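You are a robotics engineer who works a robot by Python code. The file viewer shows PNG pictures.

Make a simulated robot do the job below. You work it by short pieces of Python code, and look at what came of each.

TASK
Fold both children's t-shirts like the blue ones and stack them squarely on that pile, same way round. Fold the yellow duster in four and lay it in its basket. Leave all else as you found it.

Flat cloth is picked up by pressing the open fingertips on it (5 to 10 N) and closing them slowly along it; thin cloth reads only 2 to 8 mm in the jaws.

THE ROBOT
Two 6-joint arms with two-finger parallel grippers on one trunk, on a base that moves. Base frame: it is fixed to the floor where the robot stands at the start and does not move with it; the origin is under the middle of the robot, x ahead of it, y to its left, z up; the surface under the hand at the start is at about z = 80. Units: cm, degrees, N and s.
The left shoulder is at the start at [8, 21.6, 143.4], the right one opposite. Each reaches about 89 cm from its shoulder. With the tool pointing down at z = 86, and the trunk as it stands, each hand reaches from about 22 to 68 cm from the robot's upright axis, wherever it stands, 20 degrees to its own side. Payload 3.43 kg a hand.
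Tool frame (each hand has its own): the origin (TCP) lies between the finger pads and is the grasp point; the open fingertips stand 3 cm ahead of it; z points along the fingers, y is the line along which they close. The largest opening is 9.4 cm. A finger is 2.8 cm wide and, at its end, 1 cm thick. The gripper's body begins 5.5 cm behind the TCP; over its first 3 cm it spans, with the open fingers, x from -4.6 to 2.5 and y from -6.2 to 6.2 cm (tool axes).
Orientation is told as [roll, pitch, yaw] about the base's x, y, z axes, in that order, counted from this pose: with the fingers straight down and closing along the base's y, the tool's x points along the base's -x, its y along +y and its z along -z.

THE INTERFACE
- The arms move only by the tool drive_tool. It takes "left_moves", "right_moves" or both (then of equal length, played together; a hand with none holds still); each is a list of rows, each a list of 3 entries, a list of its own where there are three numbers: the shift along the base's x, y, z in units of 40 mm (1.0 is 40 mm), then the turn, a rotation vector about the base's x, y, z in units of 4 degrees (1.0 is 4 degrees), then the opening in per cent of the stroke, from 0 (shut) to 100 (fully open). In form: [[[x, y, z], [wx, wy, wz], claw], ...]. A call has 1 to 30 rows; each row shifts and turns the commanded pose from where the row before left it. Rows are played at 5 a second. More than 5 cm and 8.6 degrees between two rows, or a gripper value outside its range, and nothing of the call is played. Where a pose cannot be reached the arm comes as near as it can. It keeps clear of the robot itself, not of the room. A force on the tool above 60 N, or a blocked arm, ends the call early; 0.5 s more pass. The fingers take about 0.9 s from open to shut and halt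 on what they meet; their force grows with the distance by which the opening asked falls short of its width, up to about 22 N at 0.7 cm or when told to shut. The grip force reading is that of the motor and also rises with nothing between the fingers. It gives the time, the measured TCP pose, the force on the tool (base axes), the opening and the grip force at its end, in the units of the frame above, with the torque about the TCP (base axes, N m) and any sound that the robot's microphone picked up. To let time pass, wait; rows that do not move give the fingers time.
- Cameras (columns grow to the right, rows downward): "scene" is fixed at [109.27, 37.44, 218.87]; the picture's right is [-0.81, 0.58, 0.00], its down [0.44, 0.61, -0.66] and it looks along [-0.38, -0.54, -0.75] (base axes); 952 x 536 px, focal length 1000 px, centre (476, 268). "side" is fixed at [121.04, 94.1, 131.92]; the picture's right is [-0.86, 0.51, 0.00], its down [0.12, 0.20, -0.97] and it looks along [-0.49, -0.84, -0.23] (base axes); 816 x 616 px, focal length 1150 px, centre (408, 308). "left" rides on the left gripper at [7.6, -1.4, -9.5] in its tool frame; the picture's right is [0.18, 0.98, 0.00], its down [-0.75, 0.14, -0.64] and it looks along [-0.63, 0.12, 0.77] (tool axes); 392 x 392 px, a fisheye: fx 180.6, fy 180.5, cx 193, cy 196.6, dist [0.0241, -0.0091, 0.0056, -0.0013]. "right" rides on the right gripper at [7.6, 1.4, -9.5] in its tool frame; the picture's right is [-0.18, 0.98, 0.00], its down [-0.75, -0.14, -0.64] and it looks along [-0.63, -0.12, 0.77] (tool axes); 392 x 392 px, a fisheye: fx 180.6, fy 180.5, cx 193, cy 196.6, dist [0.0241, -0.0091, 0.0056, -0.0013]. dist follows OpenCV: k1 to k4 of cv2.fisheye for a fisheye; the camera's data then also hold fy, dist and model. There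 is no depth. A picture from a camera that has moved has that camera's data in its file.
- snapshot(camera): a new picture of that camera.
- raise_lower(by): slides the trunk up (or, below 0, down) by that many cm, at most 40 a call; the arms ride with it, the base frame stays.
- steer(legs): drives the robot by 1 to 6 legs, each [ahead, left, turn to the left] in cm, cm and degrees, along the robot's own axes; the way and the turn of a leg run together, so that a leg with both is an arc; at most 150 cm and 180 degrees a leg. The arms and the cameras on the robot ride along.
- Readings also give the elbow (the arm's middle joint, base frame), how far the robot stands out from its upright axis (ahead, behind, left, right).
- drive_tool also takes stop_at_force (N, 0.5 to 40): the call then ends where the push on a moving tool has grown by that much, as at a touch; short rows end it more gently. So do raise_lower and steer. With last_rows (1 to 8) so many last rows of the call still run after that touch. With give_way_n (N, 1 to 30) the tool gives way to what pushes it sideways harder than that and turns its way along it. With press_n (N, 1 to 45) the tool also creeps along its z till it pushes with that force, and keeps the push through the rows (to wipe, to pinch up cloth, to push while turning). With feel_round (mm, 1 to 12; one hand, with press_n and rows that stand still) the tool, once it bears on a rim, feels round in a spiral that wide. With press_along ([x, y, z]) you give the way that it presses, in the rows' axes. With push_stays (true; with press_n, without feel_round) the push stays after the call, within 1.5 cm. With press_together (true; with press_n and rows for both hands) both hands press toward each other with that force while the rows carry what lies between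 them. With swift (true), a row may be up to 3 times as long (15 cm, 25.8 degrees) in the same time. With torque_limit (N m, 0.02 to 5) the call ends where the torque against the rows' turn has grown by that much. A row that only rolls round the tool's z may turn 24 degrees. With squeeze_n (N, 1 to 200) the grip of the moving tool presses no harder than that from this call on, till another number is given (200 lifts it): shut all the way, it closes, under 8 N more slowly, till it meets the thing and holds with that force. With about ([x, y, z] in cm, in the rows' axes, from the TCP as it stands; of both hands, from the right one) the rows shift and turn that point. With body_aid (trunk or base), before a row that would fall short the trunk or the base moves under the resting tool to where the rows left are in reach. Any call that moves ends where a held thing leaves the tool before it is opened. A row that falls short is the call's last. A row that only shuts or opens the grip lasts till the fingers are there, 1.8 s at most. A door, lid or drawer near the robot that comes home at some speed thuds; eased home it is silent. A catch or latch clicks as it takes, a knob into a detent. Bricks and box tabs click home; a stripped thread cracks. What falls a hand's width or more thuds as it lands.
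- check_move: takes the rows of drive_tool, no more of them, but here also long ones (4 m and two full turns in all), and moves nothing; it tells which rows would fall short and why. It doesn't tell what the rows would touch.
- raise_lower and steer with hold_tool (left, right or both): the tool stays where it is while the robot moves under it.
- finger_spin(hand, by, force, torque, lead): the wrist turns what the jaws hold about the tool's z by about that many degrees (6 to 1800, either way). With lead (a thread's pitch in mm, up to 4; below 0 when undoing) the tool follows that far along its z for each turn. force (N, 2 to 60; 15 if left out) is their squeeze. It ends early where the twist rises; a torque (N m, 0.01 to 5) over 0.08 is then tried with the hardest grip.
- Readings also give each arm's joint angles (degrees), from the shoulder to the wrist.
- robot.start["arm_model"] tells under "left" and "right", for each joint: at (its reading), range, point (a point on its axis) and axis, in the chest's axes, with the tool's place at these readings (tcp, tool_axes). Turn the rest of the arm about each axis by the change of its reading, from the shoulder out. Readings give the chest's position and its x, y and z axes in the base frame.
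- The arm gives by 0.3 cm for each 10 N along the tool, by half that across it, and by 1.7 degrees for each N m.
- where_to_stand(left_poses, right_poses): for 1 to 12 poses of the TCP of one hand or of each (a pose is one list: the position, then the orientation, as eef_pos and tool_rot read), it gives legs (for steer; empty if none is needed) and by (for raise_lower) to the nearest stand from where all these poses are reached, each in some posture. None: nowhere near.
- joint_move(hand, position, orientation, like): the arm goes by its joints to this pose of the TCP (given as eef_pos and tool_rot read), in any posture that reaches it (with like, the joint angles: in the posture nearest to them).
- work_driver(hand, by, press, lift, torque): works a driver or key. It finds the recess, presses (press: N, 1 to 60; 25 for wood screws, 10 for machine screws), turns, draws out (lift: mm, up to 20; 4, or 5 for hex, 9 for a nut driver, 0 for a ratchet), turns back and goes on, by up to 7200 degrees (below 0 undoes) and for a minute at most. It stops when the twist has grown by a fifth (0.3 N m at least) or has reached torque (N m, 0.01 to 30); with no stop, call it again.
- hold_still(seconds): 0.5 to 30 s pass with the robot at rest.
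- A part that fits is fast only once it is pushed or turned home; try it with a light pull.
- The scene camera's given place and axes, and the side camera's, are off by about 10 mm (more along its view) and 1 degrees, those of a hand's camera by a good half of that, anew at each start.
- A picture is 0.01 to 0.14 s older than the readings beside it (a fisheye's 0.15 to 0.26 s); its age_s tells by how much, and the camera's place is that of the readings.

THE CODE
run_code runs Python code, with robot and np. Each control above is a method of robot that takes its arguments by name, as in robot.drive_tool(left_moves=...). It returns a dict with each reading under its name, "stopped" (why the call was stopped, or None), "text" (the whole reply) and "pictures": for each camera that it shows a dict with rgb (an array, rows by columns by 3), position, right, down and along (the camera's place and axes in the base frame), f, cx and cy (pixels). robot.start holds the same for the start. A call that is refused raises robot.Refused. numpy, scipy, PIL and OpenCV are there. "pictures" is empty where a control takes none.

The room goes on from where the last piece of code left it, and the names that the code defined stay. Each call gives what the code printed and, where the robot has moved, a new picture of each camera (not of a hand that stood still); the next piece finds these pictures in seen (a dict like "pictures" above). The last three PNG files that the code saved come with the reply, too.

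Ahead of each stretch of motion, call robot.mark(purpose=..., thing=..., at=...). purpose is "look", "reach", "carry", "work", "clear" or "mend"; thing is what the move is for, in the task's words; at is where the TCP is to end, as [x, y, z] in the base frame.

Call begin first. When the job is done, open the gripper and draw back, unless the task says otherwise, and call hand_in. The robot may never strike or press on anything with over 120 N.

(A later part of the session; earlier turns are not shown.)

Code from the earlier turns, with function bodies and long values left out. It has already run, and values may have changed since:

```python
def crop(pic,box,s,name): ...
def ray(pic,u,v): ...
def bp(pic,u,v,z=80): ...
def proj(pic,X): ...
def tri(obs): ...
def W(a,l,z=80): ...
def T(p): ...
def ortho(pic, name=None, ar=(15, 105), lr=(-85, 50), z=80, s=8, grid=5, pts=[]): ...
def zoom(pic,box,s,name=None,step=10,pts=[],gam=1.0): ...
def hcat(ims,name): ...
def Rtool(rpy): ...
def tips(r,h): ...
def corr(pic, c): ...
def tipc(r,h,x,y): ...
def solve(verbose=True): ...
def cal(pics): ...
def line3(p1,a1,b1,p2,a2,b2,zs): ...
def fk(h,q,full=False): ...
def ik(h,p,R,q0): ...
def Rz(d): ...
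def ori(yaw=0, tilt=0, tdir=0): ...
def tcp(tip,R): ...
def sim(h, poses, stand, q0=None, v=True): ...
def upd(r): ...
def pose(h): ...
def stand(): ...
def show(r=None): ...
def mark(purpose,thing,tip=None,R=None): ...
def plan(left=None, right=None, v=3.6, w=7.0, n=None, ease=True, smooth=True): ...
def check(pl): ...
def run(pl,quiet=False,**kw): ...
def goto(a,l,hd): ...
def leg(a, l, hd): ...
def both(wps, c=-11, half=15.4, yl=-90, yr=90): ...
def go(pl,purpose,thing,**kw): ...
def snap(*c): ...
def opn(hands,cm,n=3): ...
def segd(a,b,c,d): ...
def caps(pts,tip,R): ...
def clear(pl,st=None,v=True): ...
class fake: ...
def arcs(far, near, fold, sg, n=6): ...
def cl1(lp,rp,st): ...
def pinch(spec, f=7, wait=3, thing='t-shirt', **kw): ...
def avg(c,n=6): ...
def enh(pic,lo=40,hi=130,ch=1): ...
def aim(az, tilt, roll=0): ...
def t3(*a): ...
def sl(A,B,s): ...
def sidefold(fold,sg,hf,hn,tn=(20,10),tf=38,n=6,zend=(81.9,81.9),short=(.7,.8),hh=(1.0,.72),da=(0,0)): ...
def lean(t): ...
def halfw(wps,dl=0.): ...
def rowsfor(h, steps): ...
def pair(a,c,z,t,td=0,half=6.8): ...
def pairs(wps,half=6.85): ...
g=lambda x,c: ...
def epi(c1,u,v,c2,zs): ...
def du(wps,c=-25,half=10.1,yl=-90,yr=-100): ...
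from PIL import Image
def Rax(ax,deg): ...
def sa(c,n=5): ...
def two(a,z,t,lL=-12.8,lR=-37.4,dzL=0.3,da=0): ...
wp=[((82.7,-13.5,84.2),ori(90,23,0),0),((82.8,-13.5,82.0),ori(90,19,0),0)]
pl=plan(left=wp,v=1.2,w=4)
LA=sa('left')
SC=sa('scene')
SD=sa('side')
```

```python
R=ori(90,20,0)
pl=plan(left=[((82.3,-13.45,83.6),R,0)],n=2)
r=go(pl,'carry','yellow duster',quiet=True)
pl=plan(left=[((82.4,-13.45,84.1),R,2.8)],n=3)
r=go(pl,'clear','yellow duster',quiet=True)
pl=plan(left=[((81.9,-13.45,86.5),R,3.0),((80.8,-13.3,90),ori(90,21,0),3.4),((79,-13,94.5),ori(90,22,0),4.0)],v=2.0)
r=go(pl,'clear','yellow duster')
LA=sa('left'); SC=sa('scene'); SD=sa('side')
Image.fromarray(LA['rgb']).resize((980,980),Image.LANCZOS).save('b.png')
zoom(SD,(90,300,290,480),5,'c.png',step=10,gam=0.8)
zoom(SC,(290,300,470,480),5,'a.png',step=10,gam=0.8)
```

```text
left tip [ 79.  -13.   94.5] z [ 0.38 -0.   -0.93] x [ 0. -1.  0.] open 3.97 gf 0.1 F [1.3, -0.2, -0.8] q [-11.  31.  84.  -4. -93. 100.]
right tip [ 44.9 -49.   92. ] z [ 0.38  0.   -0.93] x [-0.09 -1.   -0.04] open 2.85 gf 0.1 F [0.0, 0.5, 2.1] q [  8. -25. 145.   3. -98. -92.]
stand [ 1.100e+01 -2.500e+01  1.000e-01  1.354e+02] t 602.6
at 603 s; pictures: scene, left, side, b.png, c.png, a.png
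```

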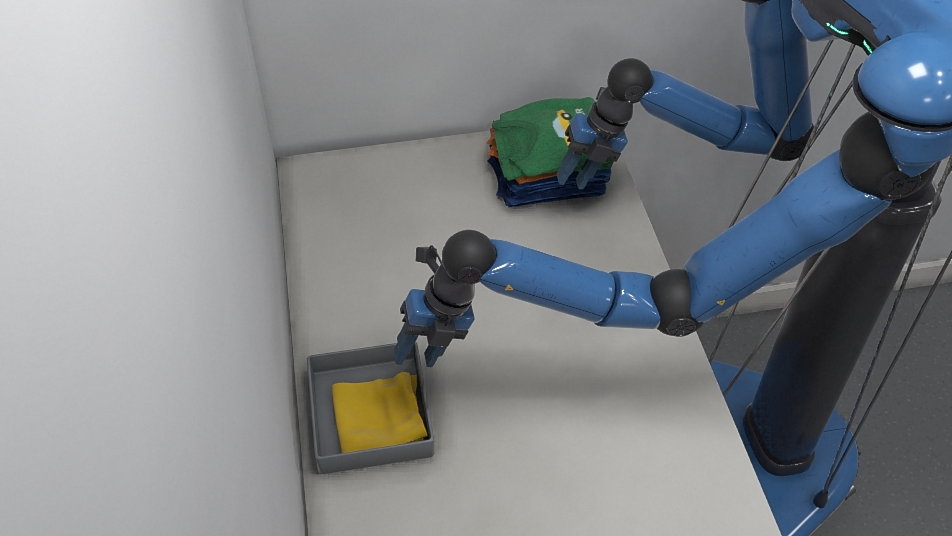

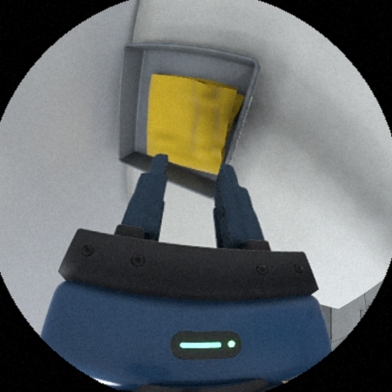

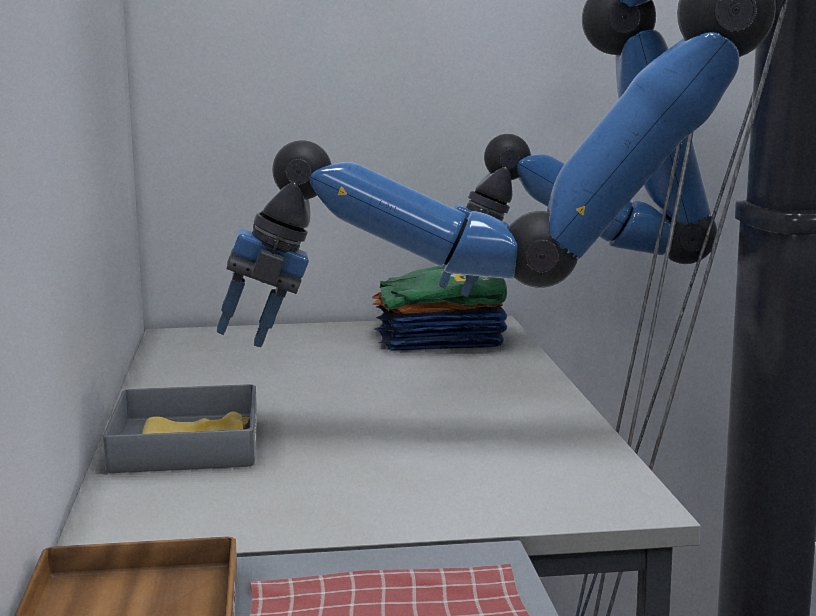

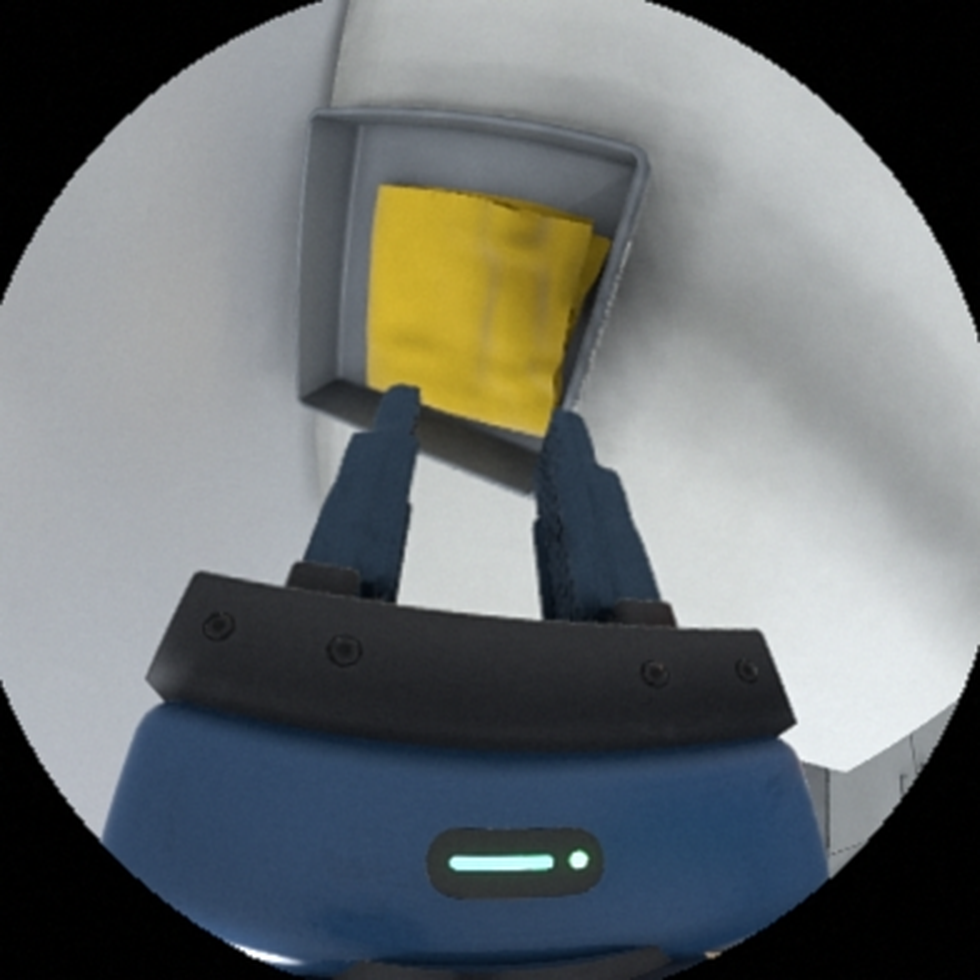

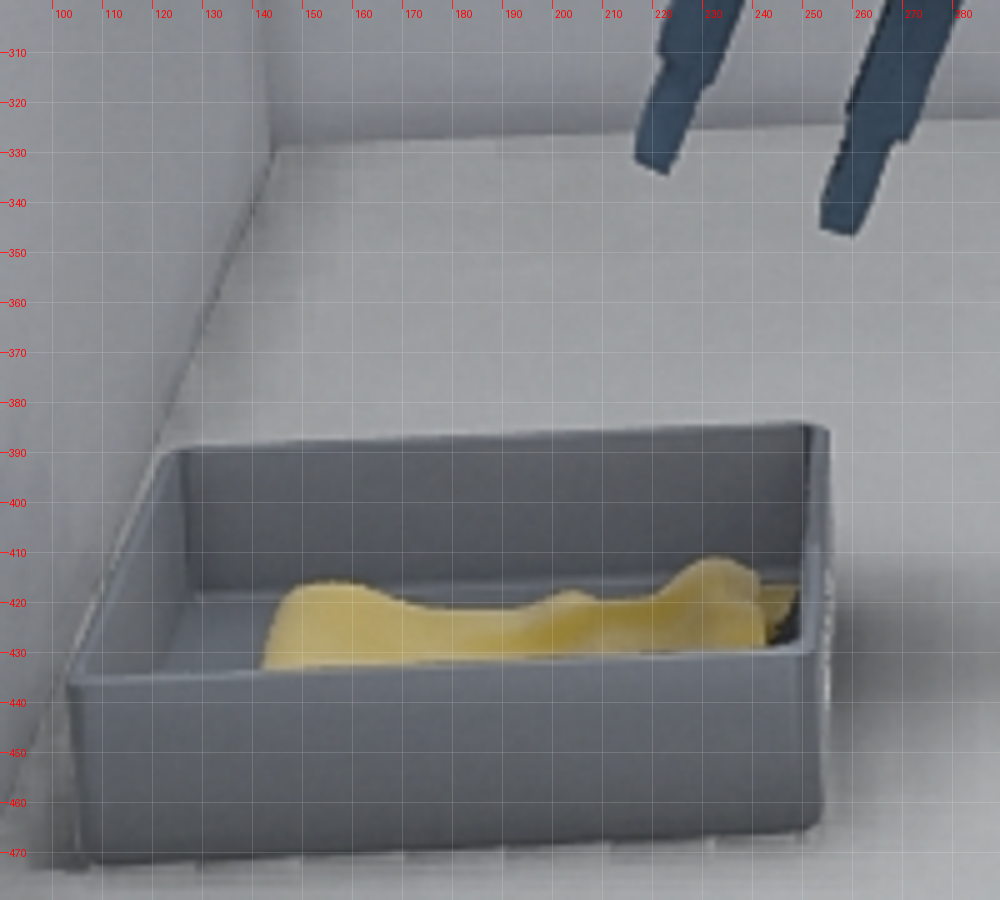

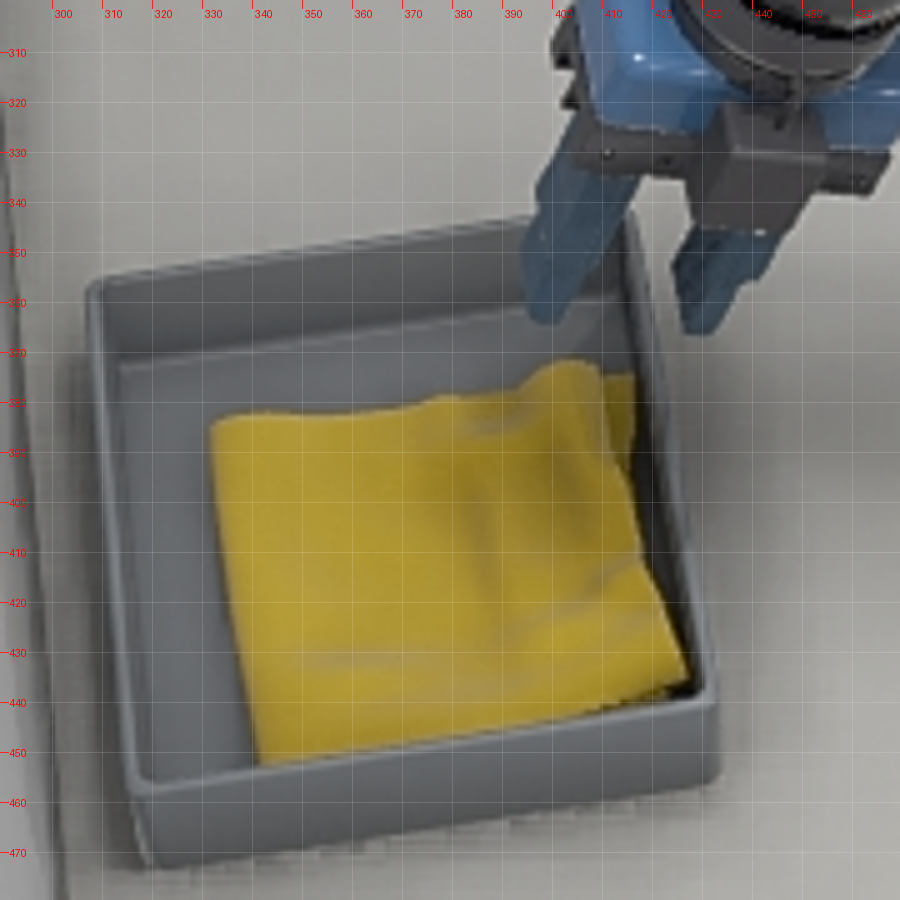

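```python
pl=plan(left=[((66,-11,96.5),ori(90,24,0),5.5),((50,-8,96),ori(90,26,0),7.0)],right=[((45,-44.5,93),ori(84,23,0),5.0),((45.5,-39,94),ori(84,24,0),7.0)])
print(check(pl)); print(clear(pl))
r=go(pl,'clear','yellow duster')
SC=sa('scene'); SD=sa('side'); RA=sa('right')
ortho(SC,'a.png',z=91,ar=(28,64),lr=(-82,-46),s=24,grid=2)
zoom(SD,(350,240,540,370),5,'b.png',step=10,gam=0.7)
Image.fromarray(RA['rgb']).resize((980,980),Image.LANCZOS).save('c.png')
```

```text
10 rows: every row is in reach
None
clear [32, 31, 31, 28, 26, 23, 21, 19, 18, 17, 16]
left err max 0.0 dq max [0. 6. 8. 0. 3. 0.] end q [ -13.  -14.  145.   -6. -105.  100.]
right err max 0.0 dq max [4. 1. 0. 2. 1. 3.] end q [ -24.  -21.  146.  -10. -103.  -64.]
16.48966788478079
left tip [50.  -7.9 96. ] z [ 0.44 -0.   -0.9 ] x [-0. -1.  0.] open 7.01 gf 0.0 F [1.5, 0.3, 0.9] q [ -12.  -14.  145.   -6. -105.  100.]
right tip [ 45.5 -39.   94. ] z [ 0.4  -0.   -0.91] x [-0.1  -0.99 -0.04] open 7.07 gf 0.1 F [-1.5, 0.6, 2.2] q [ -24.  -21.  146.  -10. -103.  -64.]
stand [ 1.100e+01 -2.500e+01  1.000e-01  1.354e+02] t 605.4
at 605 s; pictures: scene, right, left, side, a.png, b.png, c.png
```

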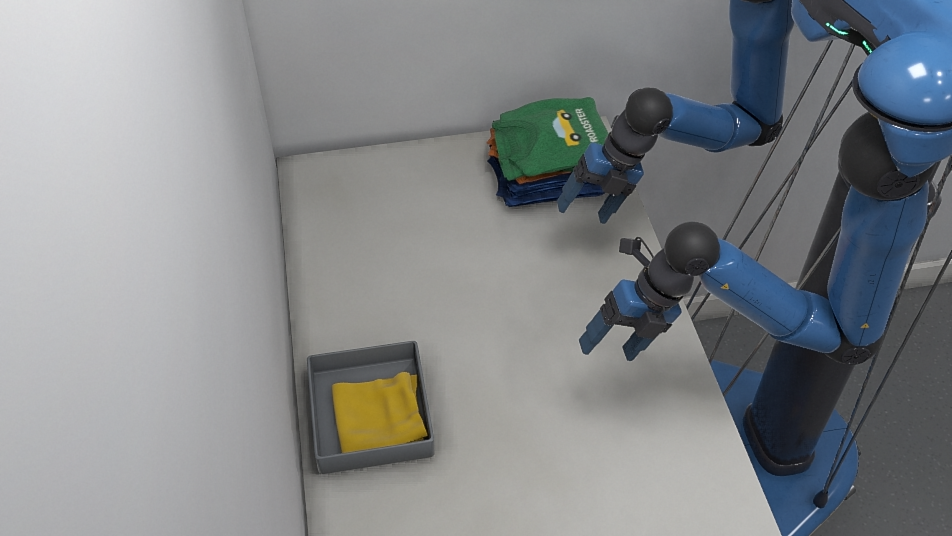

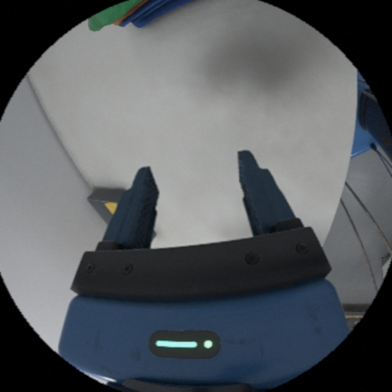

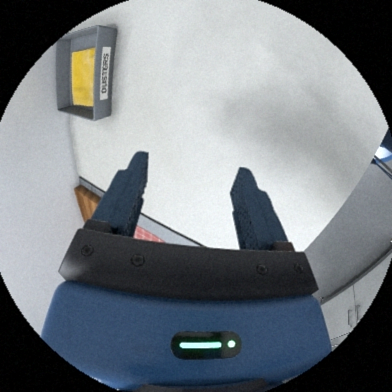

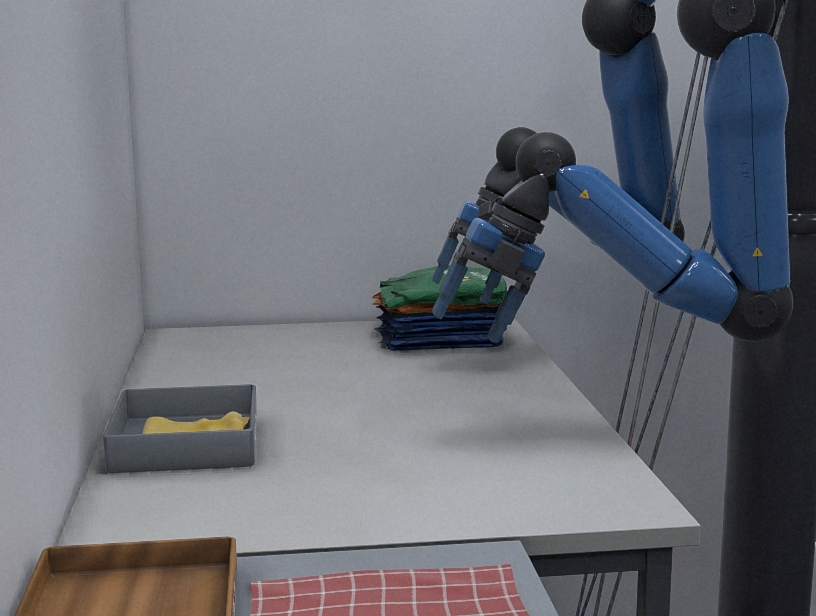

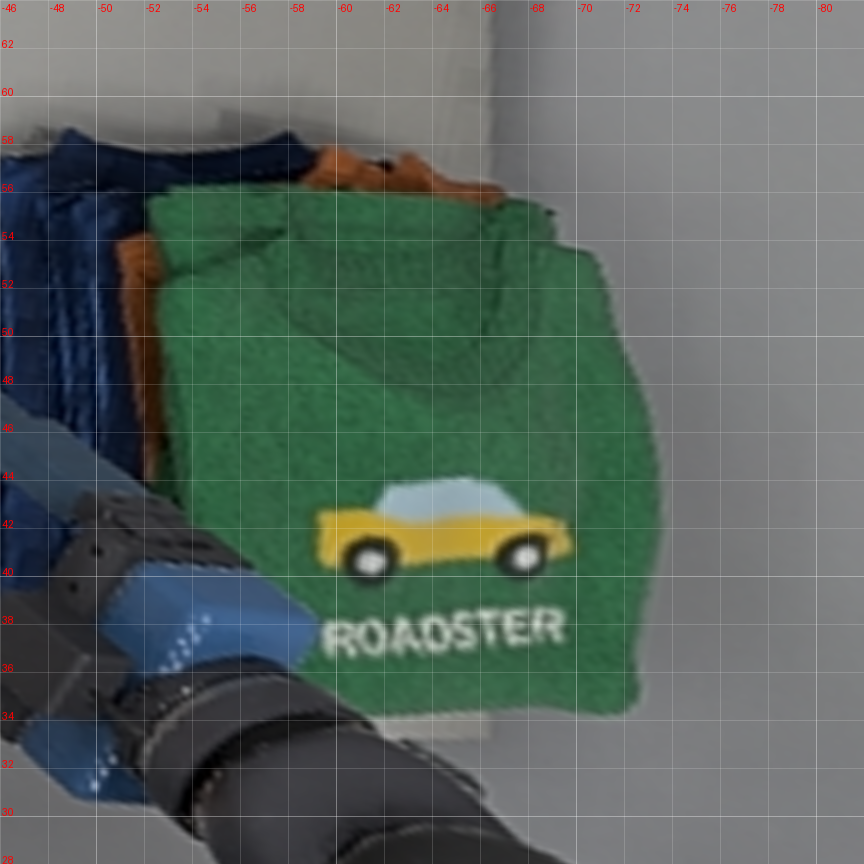

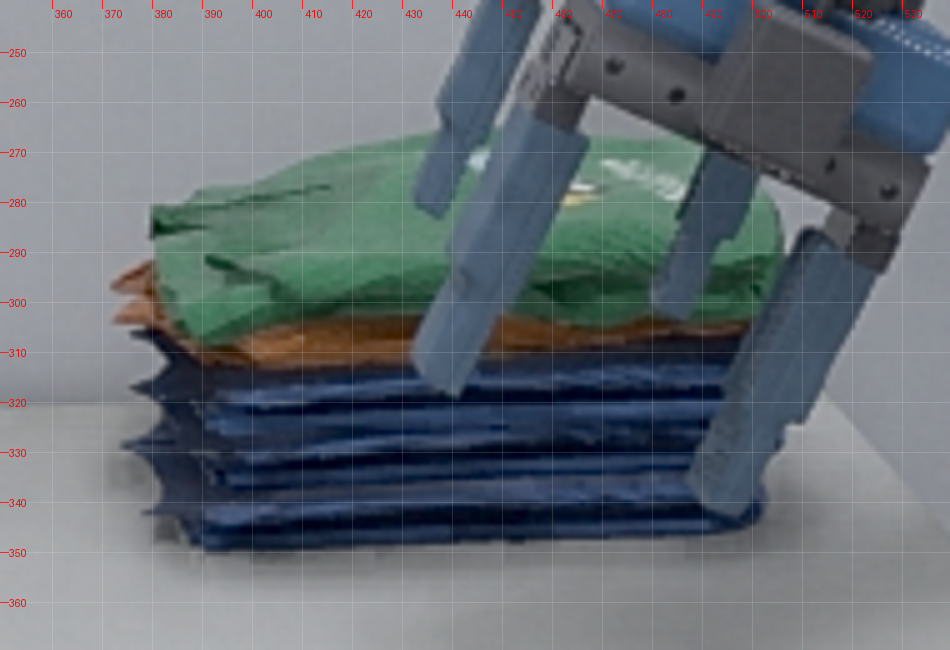

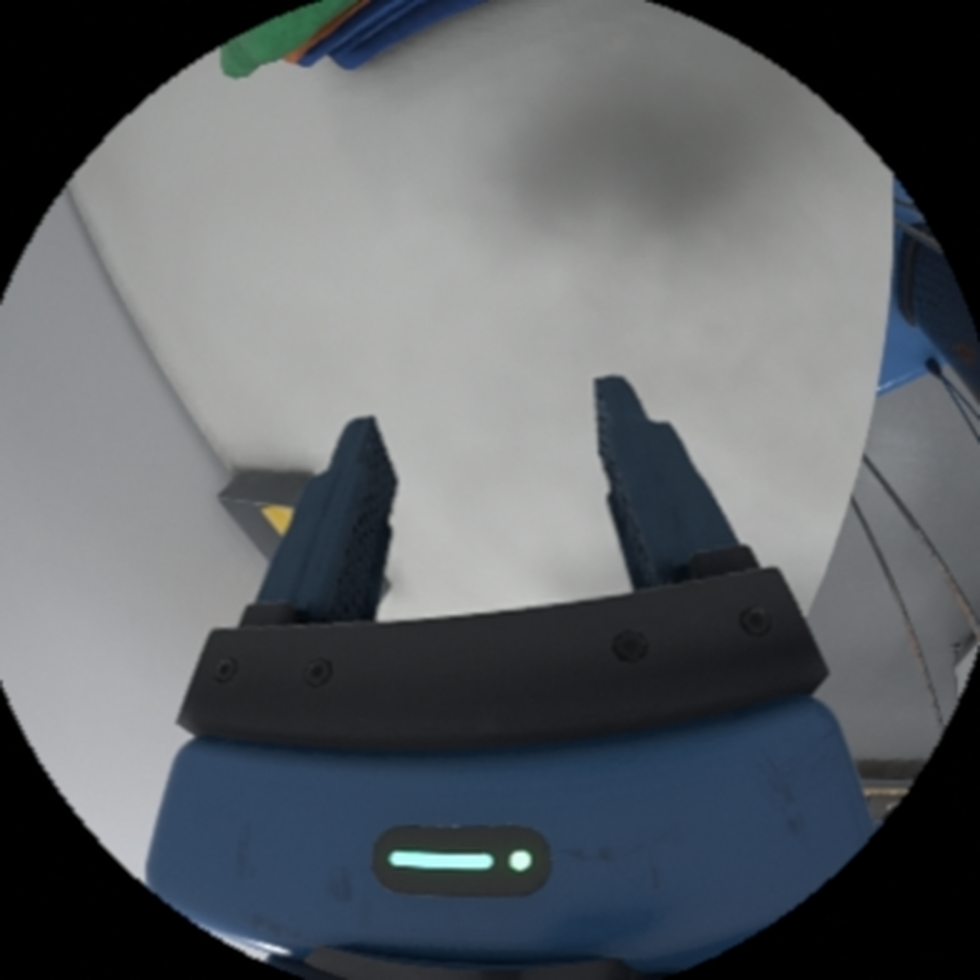

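Request:
hand_in()

```text
Handed in.
```

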